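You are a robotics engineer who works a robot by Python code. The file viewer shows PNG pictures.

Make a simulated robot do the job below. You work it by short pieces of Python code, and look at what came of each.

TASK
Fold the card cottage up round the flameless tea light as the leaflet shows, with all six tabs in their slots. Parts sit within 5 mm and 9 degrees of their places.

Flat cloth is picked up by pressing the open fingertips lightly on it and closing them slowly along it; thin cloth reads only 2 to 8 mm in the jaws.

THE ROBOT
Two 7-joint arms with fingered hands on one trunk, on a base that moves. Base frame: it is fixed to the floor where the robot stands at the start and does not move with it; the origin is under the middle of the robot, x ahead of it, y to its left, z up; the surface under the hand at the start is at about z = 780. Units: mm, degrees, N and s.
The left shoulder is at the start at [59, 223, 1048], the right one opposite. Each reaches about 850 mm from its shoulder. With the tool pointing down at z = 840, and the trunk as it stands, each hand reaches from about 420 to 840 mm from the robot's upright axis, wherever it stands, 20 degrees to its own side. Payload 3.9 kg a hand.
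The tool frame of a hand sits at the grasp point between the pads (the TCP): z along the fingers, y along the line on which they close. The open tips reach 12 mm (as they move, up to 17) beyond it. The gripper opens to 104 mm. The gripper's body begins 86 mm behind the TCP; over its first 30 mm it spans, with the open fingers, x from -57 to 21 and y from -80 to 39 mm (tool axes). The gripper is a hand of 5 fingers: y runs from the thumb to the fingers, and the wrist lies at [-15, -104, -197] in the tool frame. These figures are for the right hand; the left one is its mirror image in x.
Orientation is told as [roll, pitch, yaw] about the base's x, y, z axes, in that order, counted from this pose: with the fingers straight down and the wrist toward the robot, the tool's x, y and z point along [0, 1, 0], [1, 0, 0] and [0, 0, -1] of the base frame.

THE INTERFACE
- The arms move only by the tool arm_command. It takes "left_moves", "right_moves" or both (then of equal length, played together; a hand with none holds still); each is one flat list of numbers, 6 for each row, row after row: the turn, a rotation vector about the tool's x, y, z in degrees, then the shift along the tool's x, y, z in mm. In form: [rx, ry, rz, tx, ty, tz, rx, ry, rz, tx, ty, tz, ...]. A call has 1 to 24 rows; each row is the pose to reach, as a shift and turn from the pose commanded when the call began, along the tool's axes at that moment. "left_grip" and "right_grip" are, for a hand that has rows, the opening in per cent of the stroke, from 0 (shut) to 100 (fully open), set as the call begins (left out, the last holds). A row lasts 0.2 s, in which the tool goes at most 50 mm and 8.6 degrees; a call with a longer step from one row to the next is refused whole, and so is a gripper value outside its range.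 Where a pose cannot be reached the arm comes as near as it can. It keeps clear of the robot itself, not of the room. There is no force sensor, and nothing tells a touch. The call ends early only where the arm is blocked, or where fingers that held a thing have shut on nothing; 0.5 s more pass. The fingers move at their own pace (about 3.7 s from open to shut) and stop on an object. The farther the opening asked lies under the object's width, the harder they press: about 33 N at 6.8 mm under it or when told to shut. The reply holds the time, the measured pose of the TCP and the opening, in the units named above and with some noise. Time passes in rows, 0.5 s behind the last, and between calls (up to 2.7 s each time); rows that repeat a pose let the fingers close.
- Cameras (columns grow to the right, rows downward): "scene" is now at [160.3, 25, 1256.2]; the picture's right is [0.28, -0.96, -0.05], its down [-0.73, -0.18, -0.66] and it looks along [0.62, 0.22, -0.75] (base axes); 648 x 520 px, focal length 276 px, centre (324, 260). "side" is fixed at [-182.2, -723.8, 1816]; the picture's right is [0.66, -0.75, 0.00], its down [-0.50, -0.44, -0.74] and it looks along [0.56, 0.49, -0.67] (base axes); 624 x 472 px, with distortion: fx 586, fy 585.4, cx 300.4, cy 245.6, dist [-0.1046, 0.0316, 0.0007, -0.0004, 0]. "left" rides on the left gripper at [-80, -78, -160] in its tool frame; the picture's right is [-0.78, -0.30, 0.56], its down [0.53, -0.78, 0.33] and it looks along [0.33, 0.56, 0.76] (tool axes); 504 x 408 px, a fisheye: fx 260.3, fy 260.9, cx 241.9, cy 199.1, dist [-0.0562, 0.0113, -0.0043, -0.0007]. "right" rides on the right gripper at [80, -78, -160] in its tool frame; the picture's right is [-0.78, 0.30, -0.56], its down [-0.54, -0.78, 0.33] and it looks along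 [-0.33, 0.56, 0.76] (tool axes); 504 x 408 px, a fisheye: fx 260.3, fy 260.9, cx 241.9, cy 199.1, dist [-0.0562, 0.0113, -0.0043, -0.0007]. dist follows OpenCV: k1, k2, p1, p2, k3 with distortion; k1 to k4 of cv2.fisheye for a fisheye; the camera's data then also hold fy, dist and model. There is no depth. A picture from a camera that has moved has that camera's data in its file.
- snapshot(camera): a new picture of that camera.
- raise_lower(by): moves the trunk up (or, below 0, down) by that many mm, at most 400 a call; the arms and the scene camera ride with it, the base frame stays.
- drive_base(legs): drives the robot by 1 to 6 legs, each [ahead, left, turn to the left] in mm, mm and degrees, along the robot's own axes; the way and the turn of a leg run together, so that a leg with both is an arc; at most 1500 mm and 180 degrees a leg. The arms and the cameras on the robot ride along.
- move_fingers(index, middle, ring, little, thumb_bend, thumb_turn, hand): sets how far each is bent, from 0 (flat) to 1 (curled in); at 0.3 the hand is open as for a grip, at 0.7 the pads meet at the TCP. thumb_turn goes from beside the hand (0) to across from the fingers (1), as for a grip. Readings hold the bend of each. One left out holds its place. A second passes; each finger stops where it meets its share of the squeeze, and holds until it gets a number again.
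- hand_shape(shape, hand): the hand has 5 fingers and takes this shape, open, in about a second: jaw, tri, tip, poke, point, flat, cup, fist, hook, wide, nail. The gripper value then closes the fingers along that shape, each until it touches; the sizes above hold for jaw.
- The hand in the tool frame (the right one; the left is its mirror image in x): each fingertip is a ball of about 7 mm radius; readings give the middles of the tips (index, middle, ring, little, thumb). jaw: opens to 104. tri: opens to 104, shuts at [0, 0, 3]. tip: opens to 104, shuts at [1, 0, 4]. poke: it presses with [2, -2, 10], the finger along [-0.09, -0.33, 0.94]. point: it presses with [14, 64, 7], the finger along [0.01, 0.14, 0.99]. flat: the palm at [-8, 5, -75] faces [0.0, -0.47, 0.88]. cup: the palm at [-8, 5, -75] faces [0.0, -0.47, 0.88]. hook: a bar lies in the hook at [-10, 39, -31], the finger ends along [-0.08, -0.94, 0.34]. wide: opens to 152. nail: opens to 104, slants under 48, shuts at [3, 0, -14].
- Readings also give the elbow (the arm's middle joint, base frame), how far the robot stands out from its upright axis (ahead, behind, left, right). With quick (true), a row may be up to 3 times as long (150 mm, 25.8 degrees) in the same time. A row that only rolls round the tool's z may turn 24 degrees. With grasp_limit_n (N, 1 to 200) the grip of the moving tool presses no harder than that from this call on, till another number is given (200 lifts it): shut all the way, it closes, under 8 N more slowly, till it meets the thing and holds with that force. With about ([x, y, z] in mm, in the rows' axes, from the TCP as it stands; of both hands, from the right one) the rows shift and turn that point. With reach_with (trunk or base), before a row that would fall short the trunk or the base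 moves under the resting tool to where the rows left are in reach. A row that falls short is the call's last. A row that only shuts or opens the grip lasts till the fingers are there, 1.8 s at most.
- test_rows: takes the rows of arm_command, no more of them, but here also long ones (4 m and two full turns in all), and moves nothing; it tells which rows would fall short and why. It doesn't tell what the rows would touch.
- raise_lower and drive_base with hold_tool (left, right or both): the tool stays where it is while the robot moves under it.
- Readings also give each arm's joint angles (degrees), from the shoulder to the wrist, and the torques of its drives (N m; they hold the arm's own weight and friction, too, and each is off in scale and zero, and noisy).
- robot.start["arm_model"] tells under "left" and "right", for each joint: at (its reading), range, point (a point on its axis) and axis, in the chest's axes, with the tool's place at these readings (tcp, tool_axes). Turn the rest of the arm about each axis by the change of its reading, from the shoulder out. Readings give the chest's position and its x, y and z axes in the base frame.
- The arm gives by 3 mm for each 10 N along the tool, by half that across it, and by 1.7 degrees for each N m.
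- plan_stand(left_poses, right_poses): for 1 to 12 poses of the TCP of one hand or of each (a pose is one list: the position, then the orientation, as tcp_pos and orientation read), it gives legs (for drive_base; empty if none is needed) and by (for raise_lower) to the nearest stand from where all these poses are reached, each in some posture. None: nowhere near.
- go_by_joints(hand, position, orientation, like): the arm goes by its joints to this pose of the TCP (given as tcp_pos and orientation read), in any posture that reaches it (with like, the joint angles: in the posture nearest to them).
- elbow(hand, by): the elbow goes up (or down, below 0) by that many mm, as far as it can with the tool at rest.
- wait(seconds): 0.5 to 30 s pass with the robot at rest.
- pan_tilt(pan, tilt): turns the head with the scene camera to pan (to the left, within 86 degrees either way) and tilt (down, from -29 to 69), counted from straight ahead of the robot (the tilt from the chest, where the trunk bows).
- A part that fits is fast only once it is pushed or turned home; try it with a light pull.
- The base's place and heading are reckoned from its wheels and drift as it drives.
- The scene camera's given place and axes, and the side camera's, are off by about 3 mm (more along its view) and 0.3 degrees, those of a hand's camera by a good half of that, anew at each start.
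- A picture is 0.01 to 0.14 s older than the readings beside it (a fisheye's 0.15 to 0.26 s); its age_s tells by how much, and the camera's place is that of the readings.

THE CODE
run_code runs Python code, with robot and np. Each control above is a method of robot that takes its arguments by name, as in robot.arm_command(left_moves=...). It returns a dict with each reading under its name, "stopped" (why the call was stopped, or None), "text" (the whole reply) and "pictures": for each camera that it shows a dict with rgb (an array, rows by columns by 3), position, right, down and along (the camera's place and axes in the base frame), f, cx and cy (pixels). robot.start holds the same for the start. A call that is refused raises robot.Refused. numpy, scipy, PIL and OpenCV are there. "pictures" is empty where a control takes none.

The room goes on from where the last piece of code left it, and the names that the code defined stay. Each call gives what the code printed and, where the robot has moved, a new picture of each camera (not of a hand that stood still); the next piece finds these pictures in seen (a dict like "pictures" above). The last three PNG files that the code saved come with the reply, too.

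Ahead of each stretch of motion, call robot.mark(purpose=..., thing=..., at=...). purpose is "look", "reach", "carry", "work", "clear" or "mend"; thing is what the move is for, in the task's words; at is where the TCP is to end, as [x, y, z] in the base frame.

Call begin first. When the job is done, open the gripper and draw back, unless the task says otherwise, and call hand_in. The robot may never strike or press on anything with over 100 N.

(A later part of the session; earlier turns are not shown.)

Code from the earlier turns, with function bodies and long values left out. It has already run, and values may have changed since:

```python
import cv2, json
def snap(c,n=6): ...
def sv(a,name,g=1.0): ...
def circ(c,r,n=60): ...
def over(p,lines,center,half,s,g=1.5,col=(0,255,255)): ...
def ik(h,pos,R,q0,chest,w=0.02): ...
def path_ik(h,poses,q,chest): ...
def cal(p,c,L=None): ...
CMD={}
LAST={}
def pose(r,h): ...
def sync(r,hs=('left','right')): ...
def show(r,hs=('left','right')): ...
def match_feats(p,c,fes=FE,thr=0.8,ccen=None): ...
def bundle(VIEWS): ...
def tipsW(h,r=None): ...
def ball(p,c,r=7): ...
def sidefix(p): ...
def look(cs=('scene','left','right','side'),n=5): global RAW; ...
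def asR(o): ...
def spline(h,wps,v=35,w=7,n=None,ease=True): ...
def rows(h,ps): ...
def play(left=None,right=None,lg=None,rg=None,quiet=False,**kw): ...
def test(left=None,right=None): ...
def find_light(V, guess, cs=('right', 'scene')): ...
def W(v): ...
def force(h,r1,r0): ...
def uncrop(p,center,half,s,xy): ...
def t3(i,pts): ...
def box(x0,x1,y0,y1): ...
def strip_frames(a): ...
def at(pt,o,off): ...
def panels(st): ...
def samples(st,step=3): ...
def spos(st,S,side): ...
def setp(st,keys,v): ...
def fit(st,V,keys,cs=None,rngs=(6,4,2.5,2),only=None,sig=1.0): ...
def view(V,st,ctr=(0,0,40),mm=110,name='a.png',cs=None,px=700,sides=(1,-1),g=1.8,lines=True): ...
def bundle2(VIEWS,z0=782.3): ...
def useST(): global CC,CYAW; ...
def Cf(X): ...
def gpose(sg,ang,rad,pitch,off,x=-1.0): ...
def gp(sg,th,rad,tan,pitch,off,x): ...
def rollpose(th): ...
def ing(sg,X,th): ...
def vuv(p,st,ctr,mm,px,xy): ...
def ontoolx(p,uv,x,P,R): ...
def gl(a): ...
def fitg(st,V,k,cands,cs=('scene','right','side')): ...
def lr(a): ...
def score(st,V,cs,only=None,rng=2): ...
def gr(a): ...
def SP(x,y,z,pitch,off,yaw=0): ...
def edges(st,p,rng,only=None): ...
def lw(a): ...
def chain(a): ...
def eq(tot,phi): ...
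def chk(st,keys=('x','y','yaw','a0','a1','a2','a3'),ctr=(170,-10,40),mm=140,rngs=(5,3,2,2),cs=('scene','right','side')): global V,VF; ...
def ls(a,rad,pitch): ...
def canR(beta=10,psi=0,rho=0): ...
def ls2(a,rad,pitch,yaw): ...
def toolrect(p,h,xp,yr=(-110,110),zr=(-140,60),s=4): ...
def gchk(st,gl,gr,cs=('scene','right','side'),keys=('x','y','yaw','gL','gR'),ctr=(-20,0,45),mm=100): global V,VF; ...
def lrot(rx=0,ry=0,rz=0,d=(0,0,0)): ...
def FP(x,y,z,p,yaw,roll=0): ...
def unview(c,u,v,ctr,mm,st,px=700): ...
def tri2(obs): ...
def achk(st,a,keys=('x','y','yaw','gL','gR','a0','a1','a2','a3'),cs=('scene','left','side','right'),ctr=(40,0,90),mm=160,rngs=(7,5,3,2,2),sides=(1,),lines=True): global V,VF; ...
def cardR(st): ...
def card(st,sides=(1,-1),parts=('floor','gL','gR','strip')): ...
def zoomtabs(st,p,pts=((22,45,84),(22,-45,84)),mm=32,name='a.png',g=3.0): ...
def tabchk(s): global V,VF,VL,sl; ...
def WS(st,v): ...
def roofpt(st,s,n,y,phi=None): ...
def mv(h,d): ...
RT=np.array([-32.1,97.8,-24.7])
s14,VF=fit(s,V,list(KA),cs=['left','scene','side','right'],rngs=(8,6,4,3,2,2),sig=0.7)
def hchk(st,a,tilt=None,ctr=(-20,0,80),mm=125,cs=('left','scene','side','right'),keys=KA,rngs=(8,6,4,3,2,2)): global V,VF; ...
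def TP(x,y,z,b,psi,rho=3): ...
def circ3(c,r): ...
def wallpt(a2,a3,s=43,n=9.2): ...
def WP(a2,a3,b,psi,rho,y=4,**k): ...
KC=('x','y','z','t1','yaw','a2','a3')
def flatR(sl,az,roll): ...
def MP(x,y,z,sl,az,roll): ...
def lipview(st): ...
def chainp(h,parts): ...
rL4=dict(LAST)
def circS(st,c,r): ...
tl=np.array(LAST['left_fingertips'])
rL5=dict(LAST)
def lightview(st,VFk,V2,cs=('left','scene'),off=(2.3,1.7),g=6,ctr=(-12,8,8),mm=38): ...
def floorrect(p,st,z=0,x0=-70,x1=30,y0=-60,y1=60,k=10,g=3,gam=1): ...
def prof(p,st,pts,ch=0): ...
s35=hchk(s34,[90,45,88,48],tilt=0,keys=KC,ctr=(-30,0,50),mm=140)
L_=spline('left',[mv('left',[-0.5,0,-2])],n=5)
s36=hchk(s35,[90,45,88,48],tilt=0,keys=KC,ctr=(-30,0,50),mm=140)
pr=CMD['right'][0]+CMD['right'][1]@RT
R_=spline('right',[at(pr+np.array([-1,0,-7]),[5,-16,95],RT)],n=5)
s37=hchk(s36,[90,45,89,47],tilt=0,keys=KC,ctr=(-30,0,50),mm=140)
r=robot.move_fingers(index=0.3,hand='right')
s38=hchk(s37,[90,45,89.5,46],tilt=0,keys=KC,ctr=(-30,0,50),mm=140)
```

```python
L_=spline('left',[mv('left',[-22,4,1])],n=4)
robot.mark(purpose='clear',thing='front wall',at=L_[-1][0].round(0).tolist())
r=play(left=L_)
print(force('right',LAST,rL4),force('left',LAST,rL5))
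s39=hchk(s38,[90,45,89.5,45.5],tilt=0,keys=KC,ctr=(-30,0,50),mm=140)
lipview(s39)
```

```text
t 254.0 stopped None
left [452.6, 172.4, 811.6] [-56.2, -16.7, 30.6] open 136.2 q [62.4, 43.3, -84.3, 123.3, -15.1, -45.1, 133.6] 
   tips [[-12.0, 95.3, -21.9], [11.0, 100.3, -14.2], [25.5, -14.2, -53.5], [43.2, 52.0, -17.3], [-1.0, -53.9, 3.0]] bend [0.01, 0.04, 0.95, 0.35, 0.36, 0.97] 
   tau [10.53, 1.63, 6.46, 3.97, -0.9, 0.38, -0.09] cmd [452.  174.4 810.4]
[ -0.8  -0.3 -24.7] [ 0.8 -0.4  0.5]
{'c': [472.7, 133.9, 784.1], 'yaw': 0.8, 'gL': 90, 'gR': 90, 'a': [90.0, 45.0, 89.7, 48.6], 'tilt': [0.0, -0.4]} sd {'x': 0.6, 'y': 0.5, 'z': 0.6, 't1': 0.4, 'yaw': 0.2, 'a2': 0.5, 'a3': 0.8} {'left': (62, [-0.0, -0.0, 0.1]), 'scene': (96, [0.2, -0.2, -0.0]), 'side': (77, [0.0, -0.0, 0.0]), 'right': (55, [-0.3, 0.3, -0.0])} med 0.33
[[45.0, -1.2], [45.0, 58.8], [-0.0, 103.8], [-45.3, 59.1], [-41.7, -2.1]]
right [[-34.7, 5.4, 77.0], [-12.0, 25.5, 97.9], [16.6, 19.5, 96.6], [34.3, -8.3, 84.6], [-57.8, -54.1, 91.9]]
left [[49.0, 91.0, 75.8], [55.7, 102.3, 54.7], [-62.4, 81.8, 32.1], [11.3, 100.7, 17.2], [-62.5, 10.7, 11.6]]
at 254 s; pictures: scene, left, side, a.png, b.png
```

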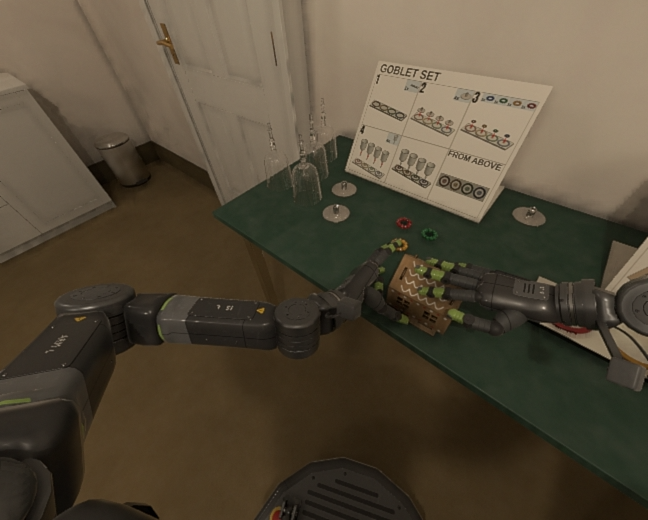

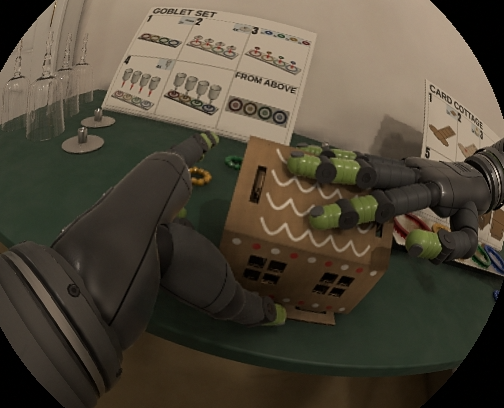

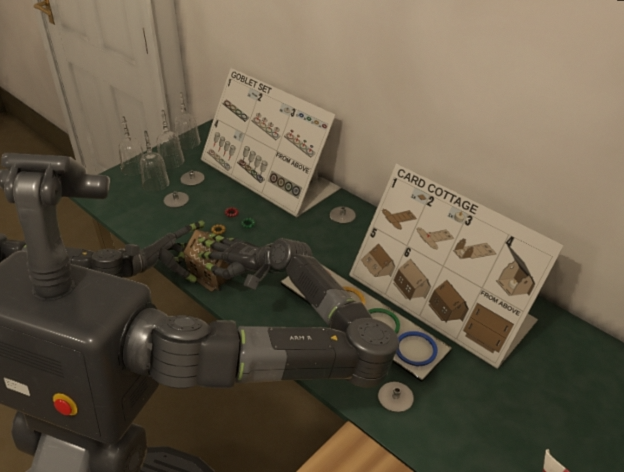

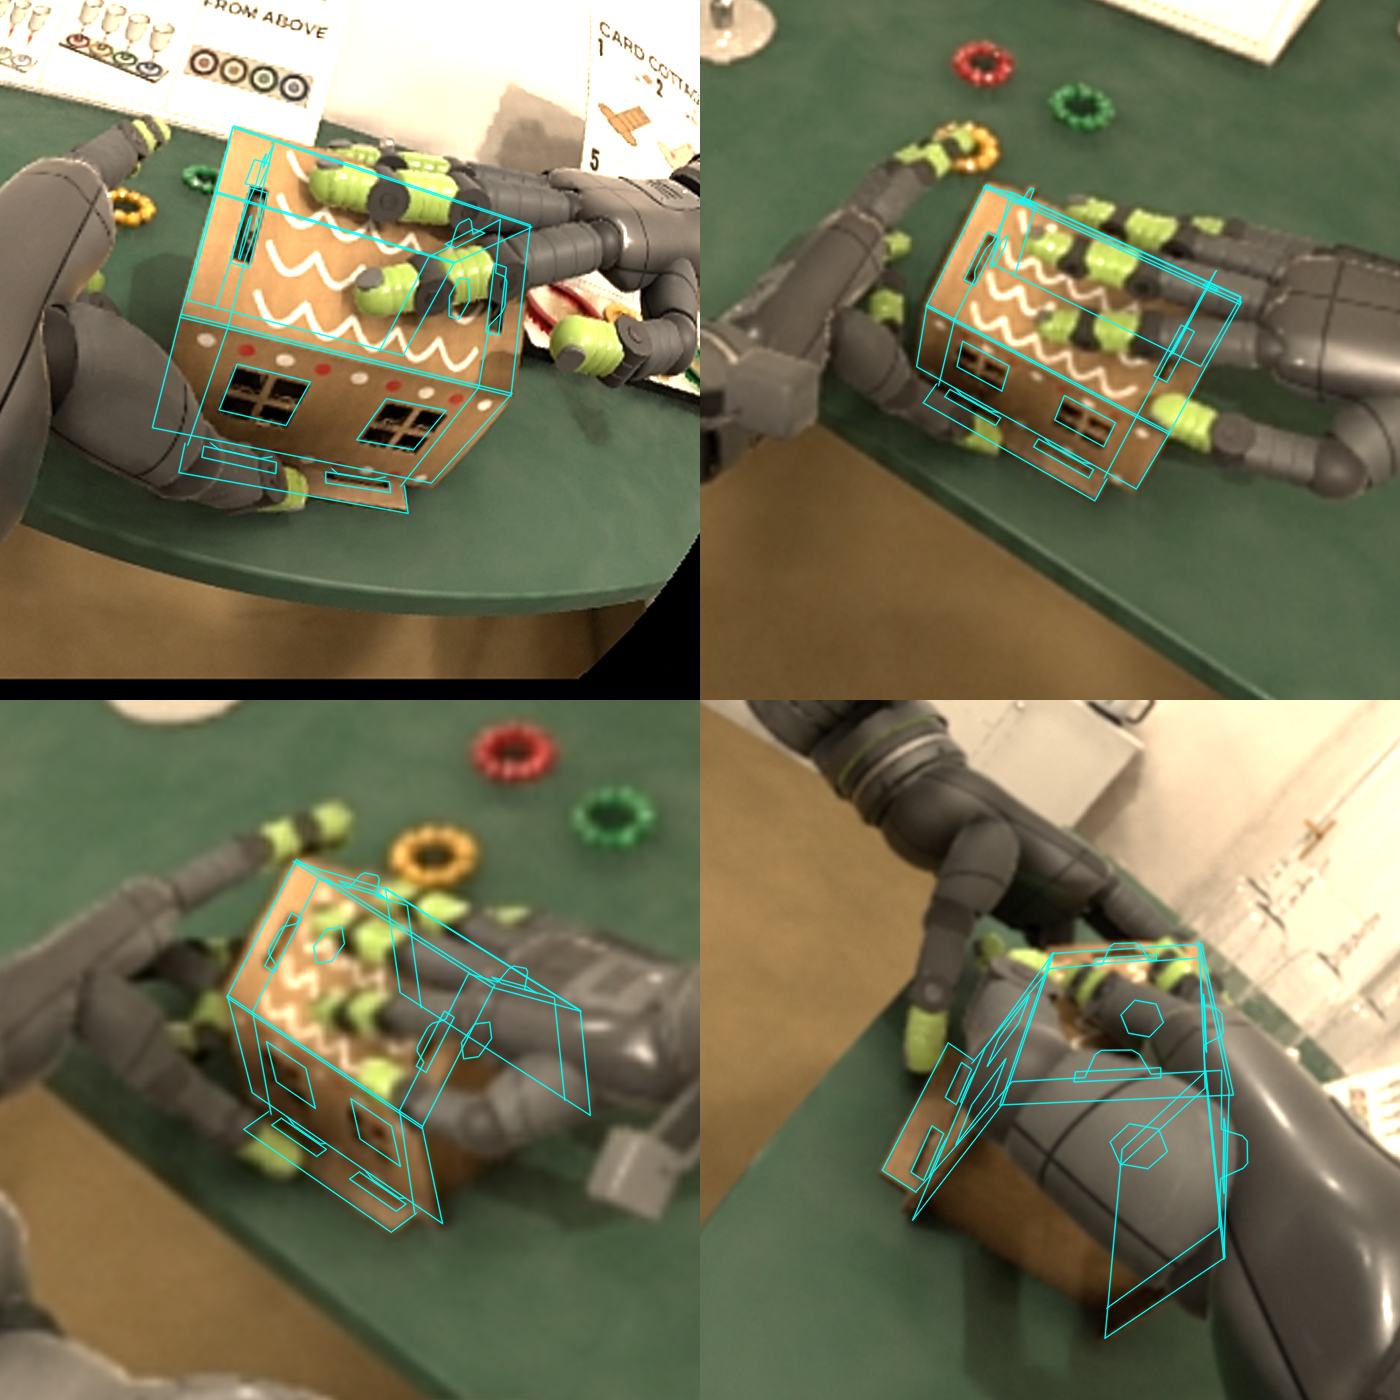

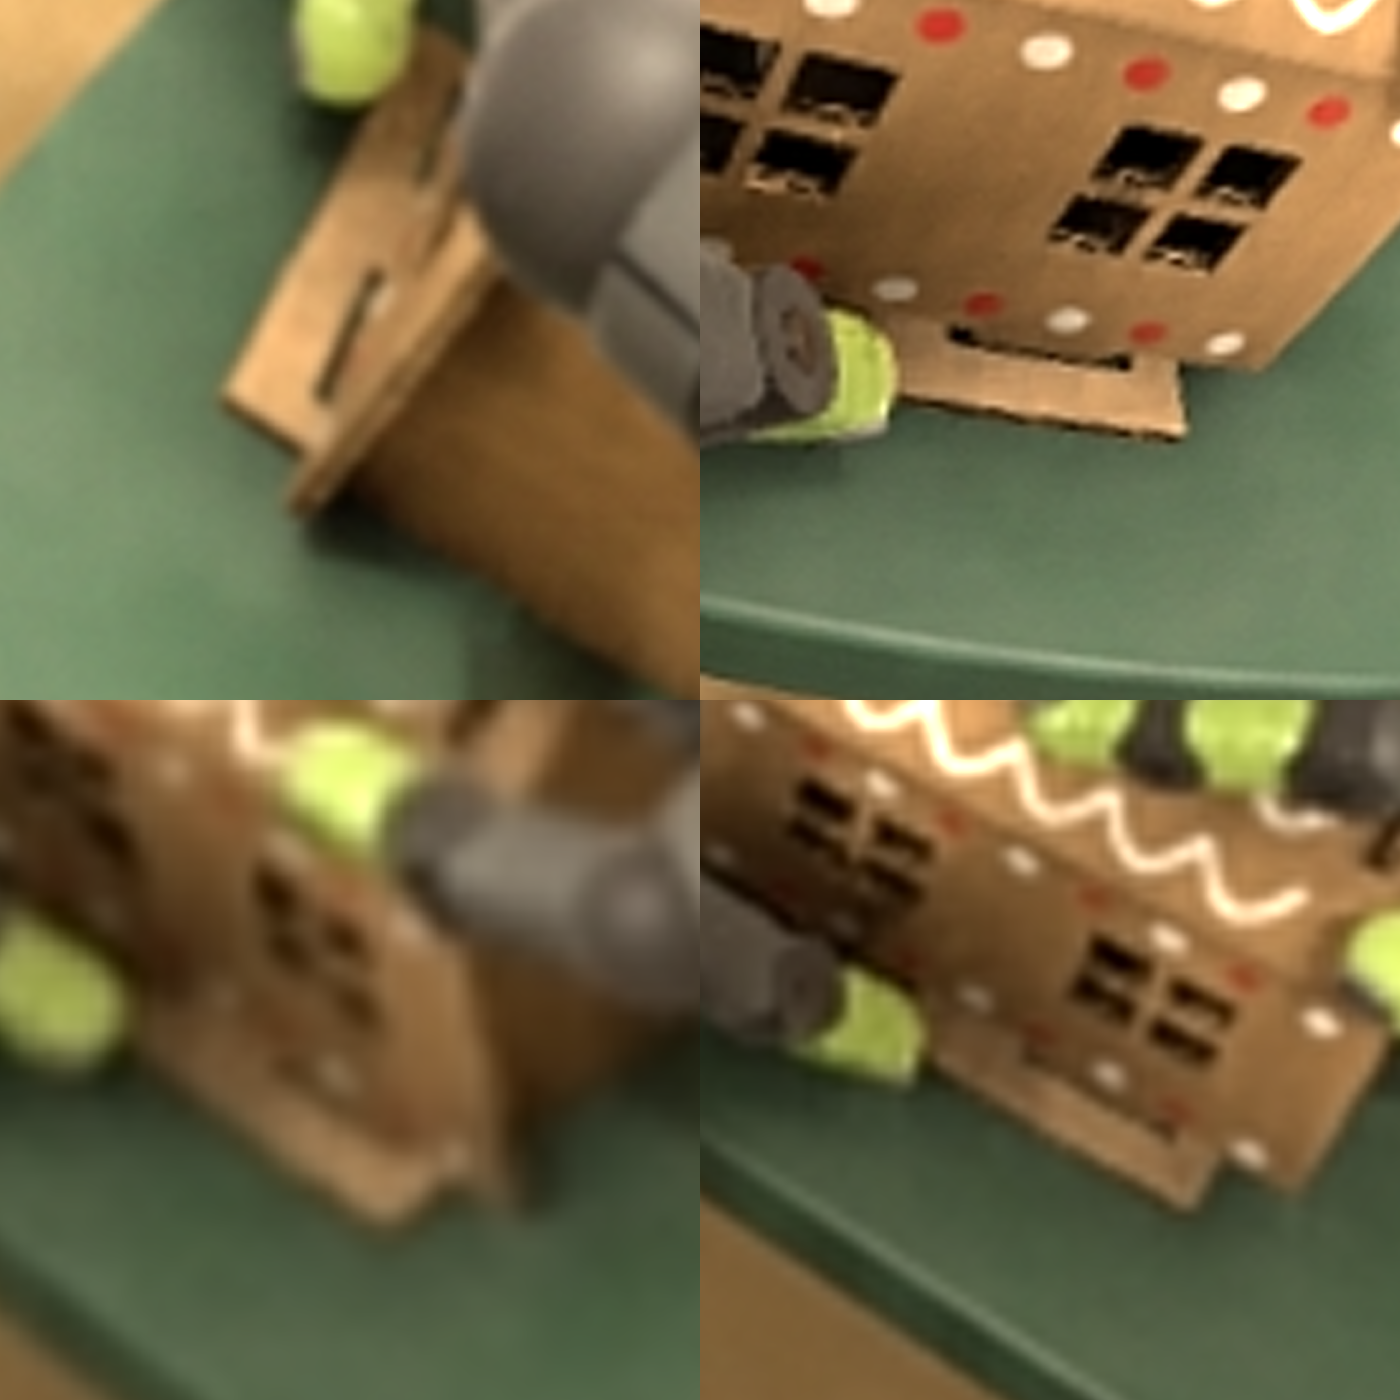

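```python
VFk=dict(VF); PS={}
ims=[]
for c,g in (('left',2.6),('right',2.8)):
    p=dict(VFk[c]); p['rgb']=snap(c,24)['rgb']; PS[c]=p; print(c,((p['position']-s39['c'])@cardR(s39)).round(1))
    im,f=floorrect(p,s39,x0=-63,x1=-30,y0=-65,y1=5,k=20,g=g)
    for (a,b) in (((-57,45),(45,-45)),((-47.7,-10),(-42.3,-38))): cv2.rectangle(im,f(*a),f(*b),(0,255,255),1)
    ims.append(im)
sv(np.vstack(ims),'b.png')
```

```text
left [-164.    55.8  154.3]
right [ -79.4 -208.6  160.8]
at 254 s; pictures: b.png
```

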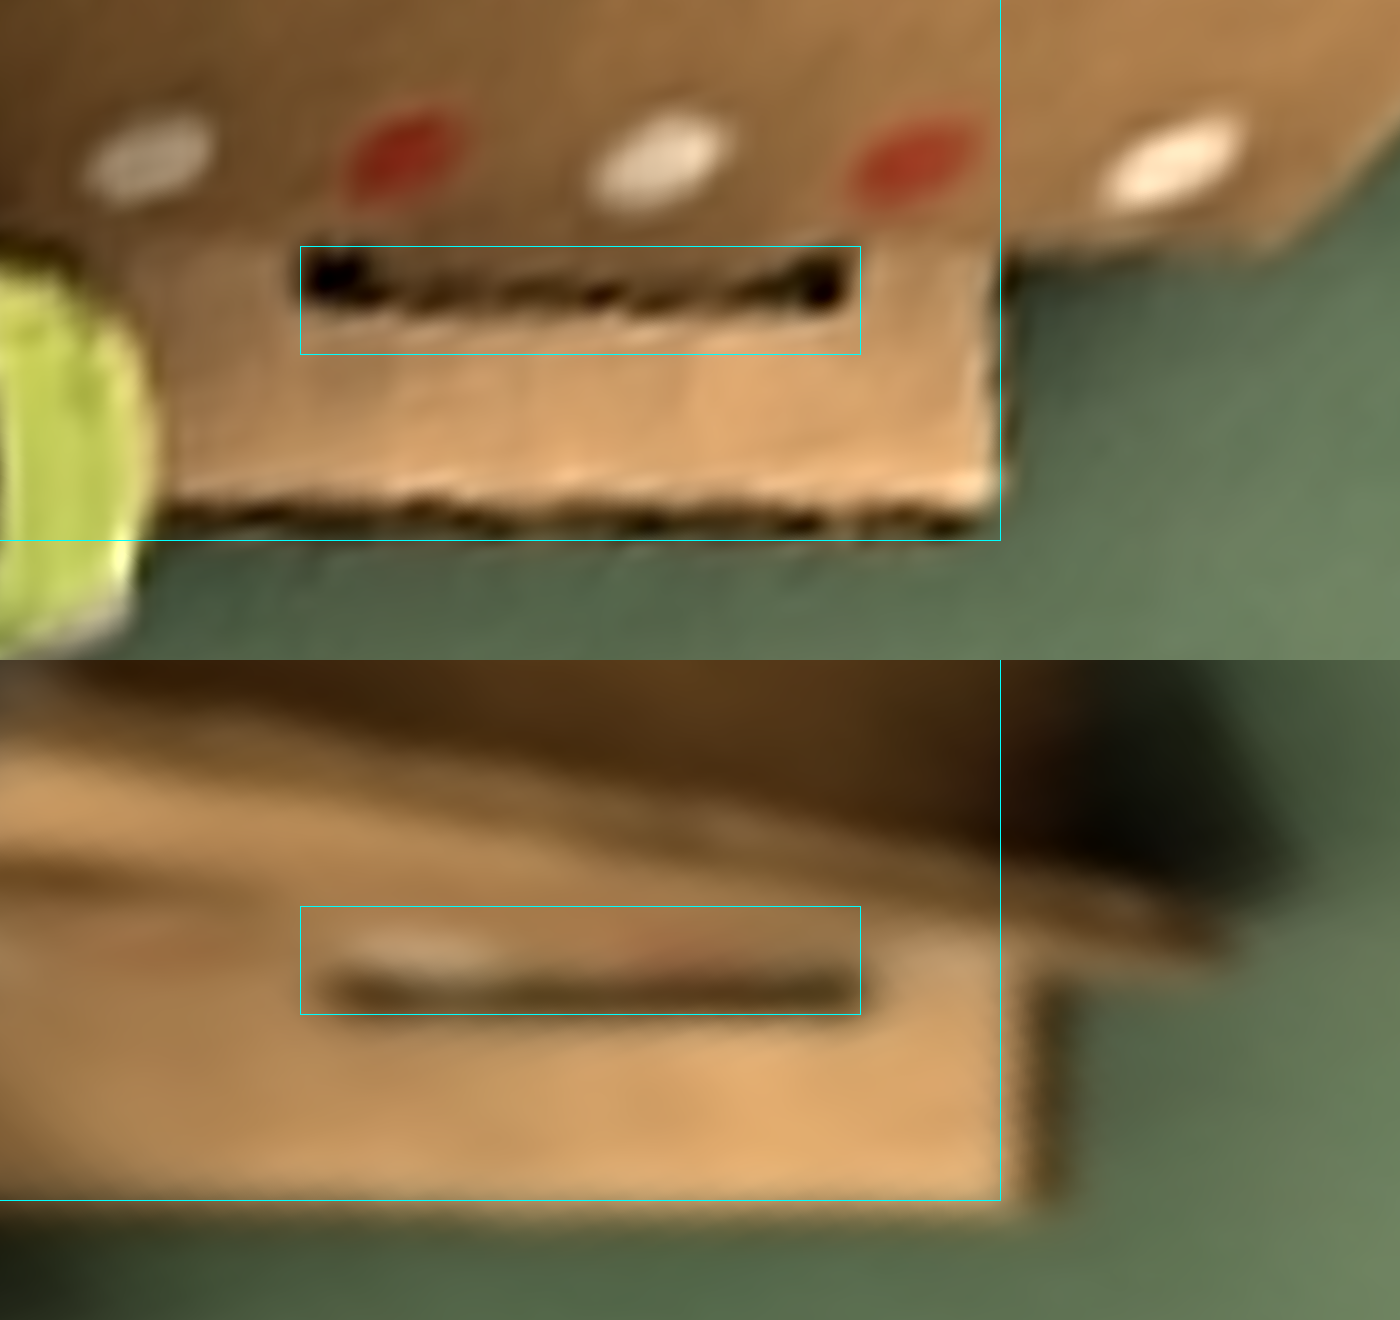

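```python
s39['tilt']=[0,0]; s39['c']=np.array([474.0,133.8,782.4]); ST=s39; useST()
def RP(s,n,y,b,psi,rho): return TP(-(s+n)*.7071,y,103.8-(s-n)*.7071,b,psi,rho)
LA=[TP(-68,20,45,32,-55,20),RP(50,24,29,32,-62,20),RP(48,9,29,32,-62,20)]
LB=[RP(47,-8,29,32,-62,20)]
L_=chainp('left',[(LA,dict(n=7)),(LB,dict(n=5))])
test(left=L_)
for p,R in L_[::2]+[L_[-1]]: print(np.round([Cf(p+R@t) for t in tl]).tolist(), 'cam',Cf(p+R@[-80,-78,-160]).round())
```

```text
every row is in reach
left fingertips at the last pose, as now bent (base frame): [[571.0, 219.0, 913.0], [581.0, 228.0, 893.0], [460.0, 232.0, 869.0], [538.0, 236.0, 855.0], [446.0, 163.0, 848.0]]
[[47.0, 92.0, 84.0], [54.0, 104.0, 64.0], [-64.0, 86.0, 40.0], [10.0, 103.0, 26.0], [-66.0, 15.0, 18.0]] cam [-169.   63.  162.]
[[51.0, 89.0, 113.0], [59.0, 100.0, 92.0], [-60.0, 92.0, 69.0], [15.0, 103.0, 54.0], [-68.0, 22.0, 47.0]] cam [-167.   78.  191.]
[[71.0, 84.0, 150.0], [81.0, 93.0, 129.0], [-39.0, 99.0, 105.0], [37.0, 101.0, 91.0], [-54.0, 30.0, 84.0]] cam [-147.   97.  227.]
[[86.0, 84.0, 142.0], [95.0, 93.0, 121.0], [-24.0, 99.0, 97.0], [52.0, 101.0, 83.0], [-40.0, 30.0, 75.0]] cam [-132.   98.  219.]
[[90.0, 84.0, 138.0], [100.0, 93.0, 117.0], [-20.0, 99.0, 93.0], [56.0, 101.0, 79.0], [-35.0, 30.0, 71.0]] cam [-128.   98.  215.]
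[[97.0, 84.0, 132.0], [106.0, 93.0, 111.0], [-13.0, 99.0, 87.0], [63.0, 101.0, 73.0], [-29.0, 30.0, 66.0]] cam [-121.   98.  209.]
[[99.0, 84.0, 130.0], [108.0, 93.0, 109.0], [-12.0, 99.0, 85.0], [65.0, 101.0, 71.0], [-27.0, 30.0, 64.0]] cam [-119.   98.  207.]
at 254 s; pictures: scene, side
```

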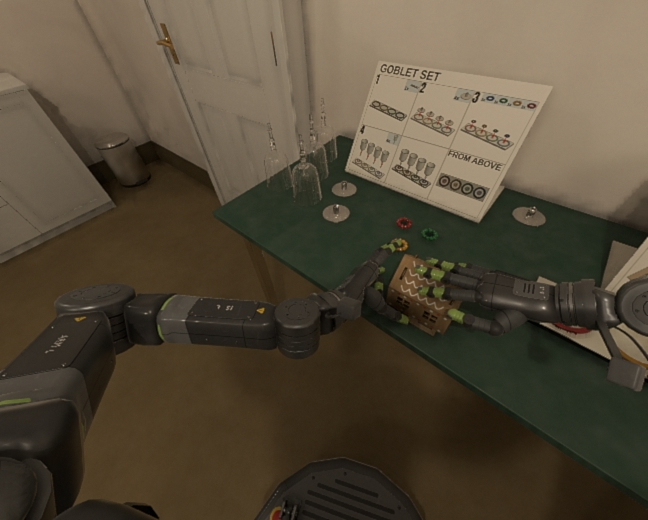

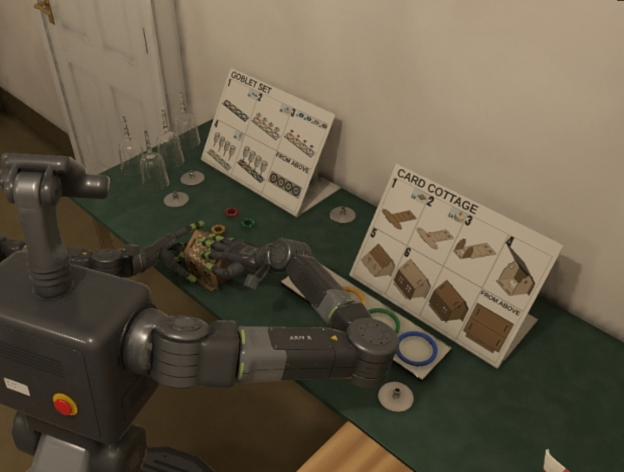

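```python
robot.mark(purpose='work',thing='front roof and front wall tabs, pressed home',at=L_[-1][0].round(0).tolist())
r=play(left=L_)
print(force('right',LAST,rL4),force('left',LAST,rL5))
s40=hchk(s39,[90,45,90,45.5],tilt=0,keys=KC,ctr=(-30,0,50),mm=140)
VFk=dict(VF); ims=[]
for c,g in (('left',2.6),('right',2.8)):
    p=dict(VFk[c]); p['rgb']=snap(c,24)['rgb']; print(c,((p['position']-s40['c'])@cardR(s40)).round(1))
    im,f=floorrect(p,s40,x0=-63,x1=-30,y0=-65,y1=5,k=20,g=g)
    for (a,b) in (((-57,45),(45,-45)),((-47.7,-10),(-42.3,-38))): cv2.rectangle(im,f(*a),f(*b),(0,255,255),1)
    ims.append(im)
sv(np.vstack(ims),'b.png')
```

```text
t 256.9 stopped None
left [490.4, 185.0, 870.0] [-56.4, -16.1, 17.4] open 143.2 q [81.3, 44.7, -89.5, 113.6, 8.2, -22.5, 124.7] 
   tips [[-12.0, 95.3, -21.9], [11.0, 100.3, -14.2], [25.5, -14.2, -53.5], [43.2, 52.0, -17.3], [-8.5, -61.7, 0.5]] bend [0.01, 0.04, 0.95, 0.35, 0.35, 0.94] 
   tau [10.21, -0.62, 3.61, -0.01, -0.64, -0.5, -0.76] cmd [494.3 181.7 863.9]
[ -1.9  -0.6 -22.8] [16.2 -7.1 -8.5]
{'c': [473.9, 134.6, 784.1], 'yaw': 0.4, 'gL': 90, 'gR': 90, 'a': [90.0, 45.0, 87.5, 49.7], 'tilt': [0.0, -0.1]} sd {'x': 0.7, 'y': 0.5, 'z': 0.8, 't1': 0.4, 'yaw': 0.1, 'a2': 0.5, 'a3': 0.7} {'left': (109, [-1.2, -0.3, -1.0]), 'scene': (117, [0.3, 0.2, 0.1]), 'side': (113, [0.0, 0.1, 0.1]), 'right': (58, [0.4, -0.0, 0.3])} med 0.19
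[[45.0, -1.2], [45.0, 58.8], [-0.0, 103.8], [-46.9, 60.8], [-44.7, -0.4]]
right [[-36.2, 5.0, 77.3], [-14.9, 25.2, 98.0], [13.7, 19.3, 96.8], [31.6, -8.5, 84.9], [-62.9, -53.9, 92.8]]
left [[95.5, 86.3, 133.4], [104.4, 95.7, 112.2], [-15.3, 101.8, 90.1], [60.6, 103.7, 74.8], [-40.0, 27.5, 75.5]]
left [-118.1   98.8  212.5]
right [ -79.8 -208.9  162.2]
at 257 s; pictures: scene, left, side, a.png, b.png
```

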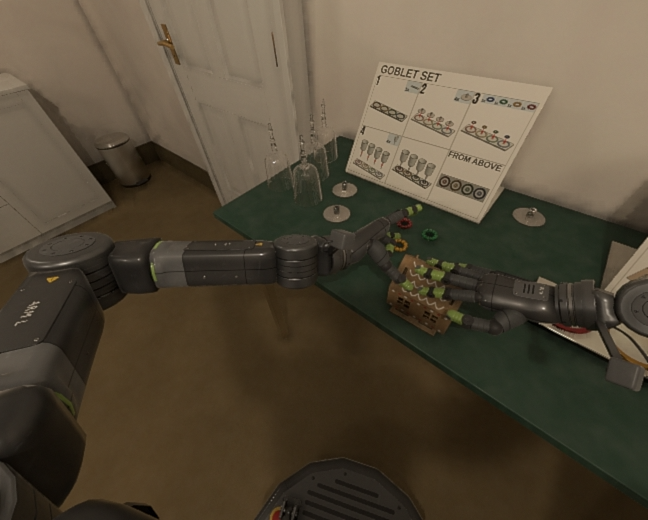

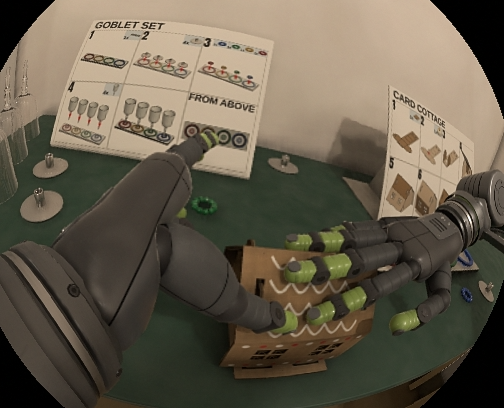

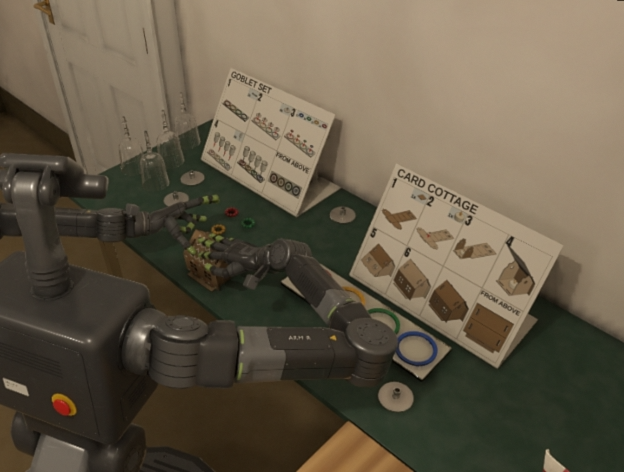

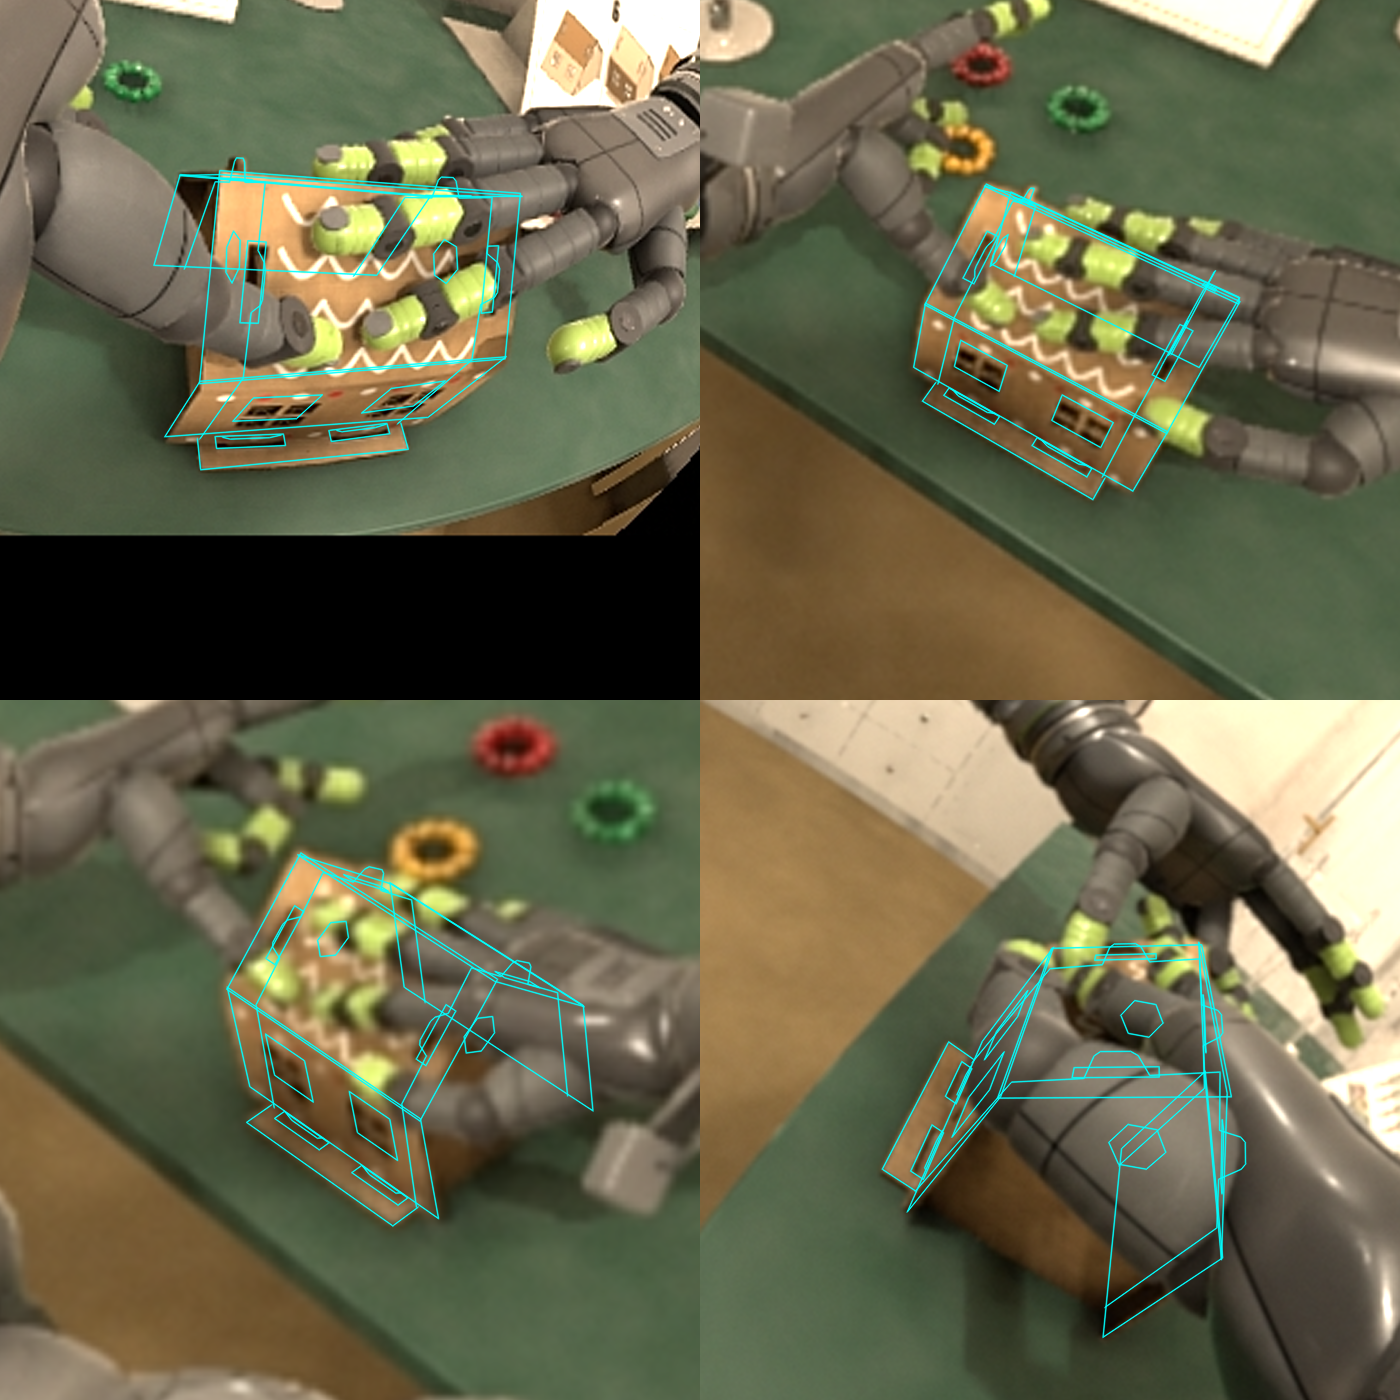

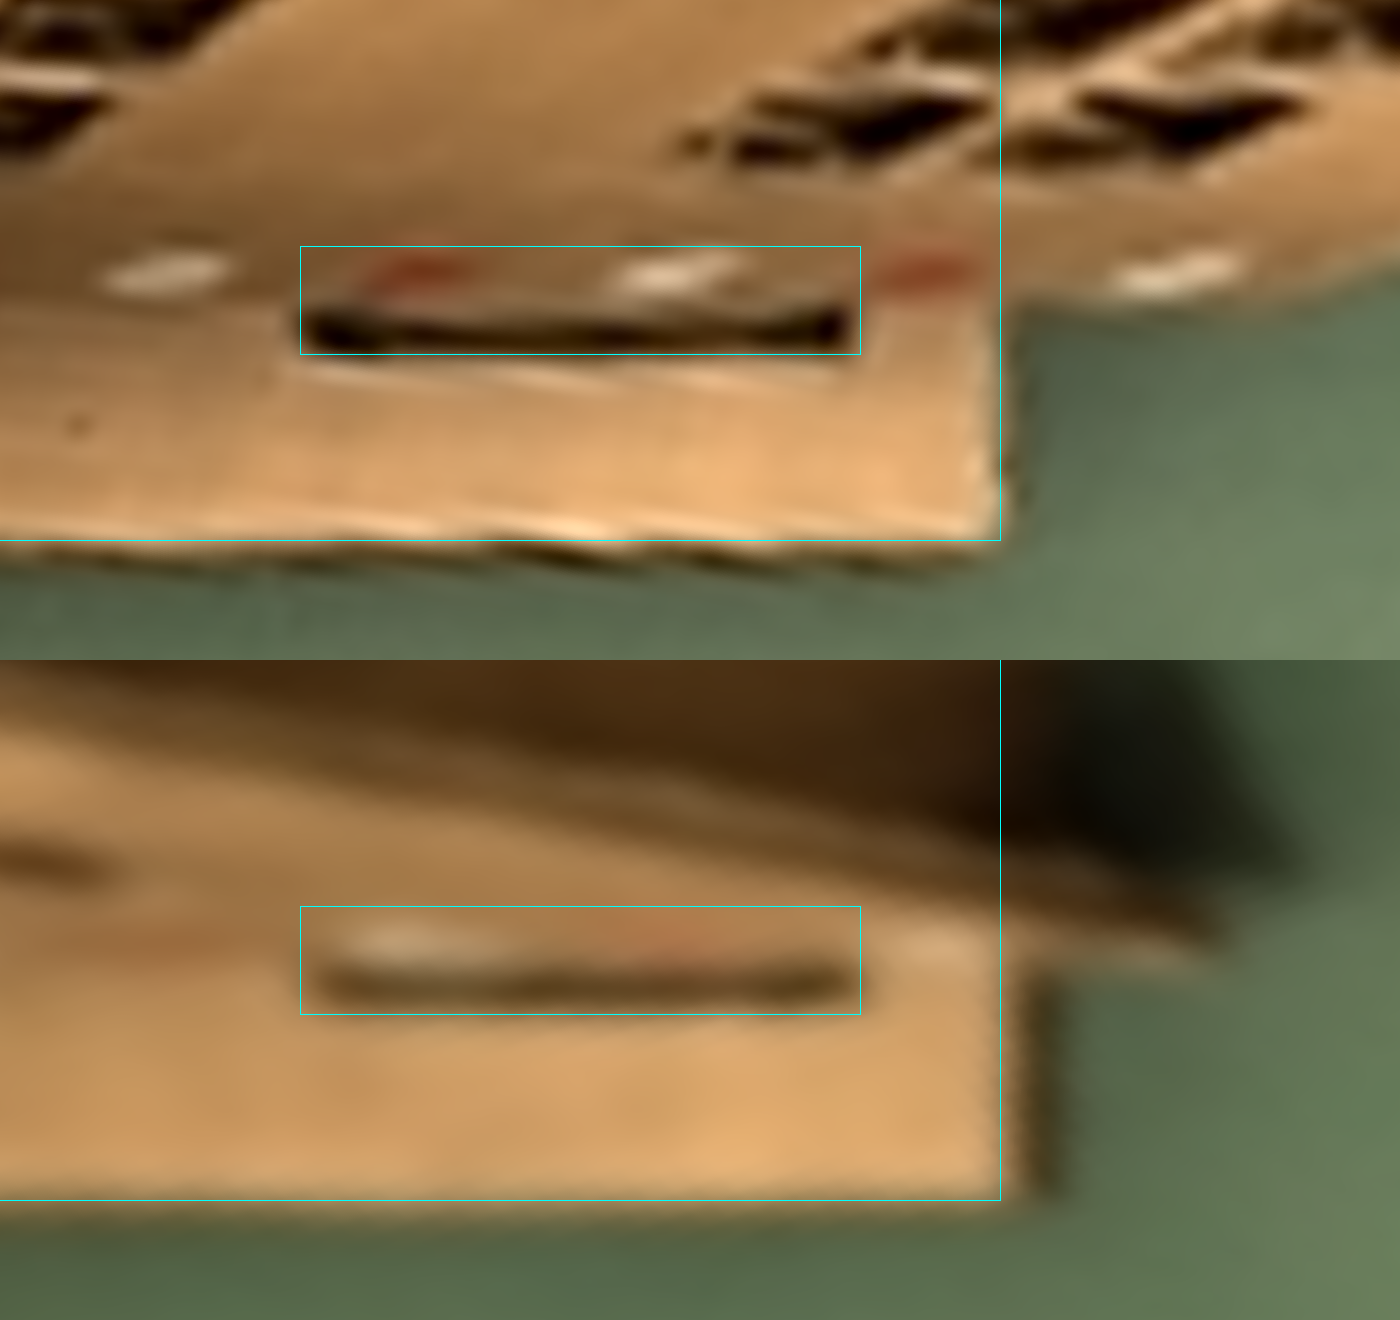

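```python
PS2={c:dict(VFk[c],rgb=snap(c,24)['rgb']) for c in ('left','right')}
L_=spline('left',[mv('left',[3,0,-14])],n=5)
robot.mark(purpose='work',thing='front roof and front wall tabs, pressed home',at=L_[-1][0].round(0).tolist())
r=play(left=L_)
print(force('right',LAST,rL4),force('left',LAST,rL5))
s41=hchk(s40,[90,45,89,47],tilt=0,keys=KC,ctr=(-30,0,50),mm=140)
def slotview(st,VFk,cs=(('left',2.6),('right',2.8)),y0=-65,y1=5,k=20):
    ims=[];P={}
    for c,g in cs:
        p=dict(VFk[c]); p['rgb']=snap(c,24)['rgb']; P[c]=p; print(c,((p['position']-st['c'])@cardR(st)).round(1))
        im,f=floorrect(p,st,x0=-63,x1=-30,y0=y0,y1=y1,k=k,g=g)
        for (a,b) in (((-57,45),(45,-45)),((-47.7,-10),(-42.3,-38)),((-47.7,10),(-42.3,38))): cv2.rectangle(im,f(*a),f(*b),(0,255,255),1)
        ims.append(im)
    sv(np.vstack(ims),'b.png'); return P
PS3=slotview(s41,dict(VF))
```

```text
t 258.4 stopped None
left [492.6, 186.1, 860.8] [-56.8, -15.4, 17.1] open 144.4 q [80.2, 44.4, -89.4, 111.9, 8.0, -20.5, 124.6] 
   tips [[-12.0, 95.3, -21.9], [11.0, 100.3, -14.2], [25.5, -14.2, -53.5], [43.2, 52.0, -17.3], [-15.4, -62.4, 0.7]] bend [0.01, 0.04, 0.95, 0.35, 0.35, 0.9] 
   tau [6.04, -2.04, 0.4, -0.47, -0.94, -1.03, -1.37] cmd [497.3 181.8 849.9]
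[ -2.6  -0.4 -21.7] [ 20.1 -10.8 -16.8]
{'c': [474.7, 134.0, 783.5], 'yaw': 0.5, 'gL': 90, 'gR': 90, 'a': [90.0, 45.0, 87.8, 48.9], 'tilt': [0.0, -0.1]} sd {'x': 0.6, 'y': 0.5, 'z': 0.7, 't1': 0.3, 'yaw': 0.1, 'a2': 0.4, 'a3': 0.7} {'left': (118, [-1.0, 0.0, -0.5]), 'scene': (109, [0.5, 0.0, -0.1]), 'side': (108, [0.0, 0.1, 0.1]), 'right': (61, [0.2, -0.1, 0.5])} med 0.2
[[45.0, -1.2], [45.0, 58.8], [-0.0, 103.8], [-46.7, 60.5], [-44.9, -0.7]]
right [[-36.6, 4.9, 78.6], [-15.6, 24.9, 98.9], [14.8, 18.3, 96.5], [30.7, -8.2, 85.4], [-60.8, -53.2, 94.0]]
left [[97.7, 87.8, 123.7], [106.4, 96.9, 102.4], [-13.4, 103.7, 81.2], [62.4, 104.8, 65.3], [-39.7, 25.1, 72.9]]
left [-115.5  103.3  204.1]
right [ -81.4 -208.3  161.8]
at 258 s; pictures: scene, left, side, a.png, b.png
```

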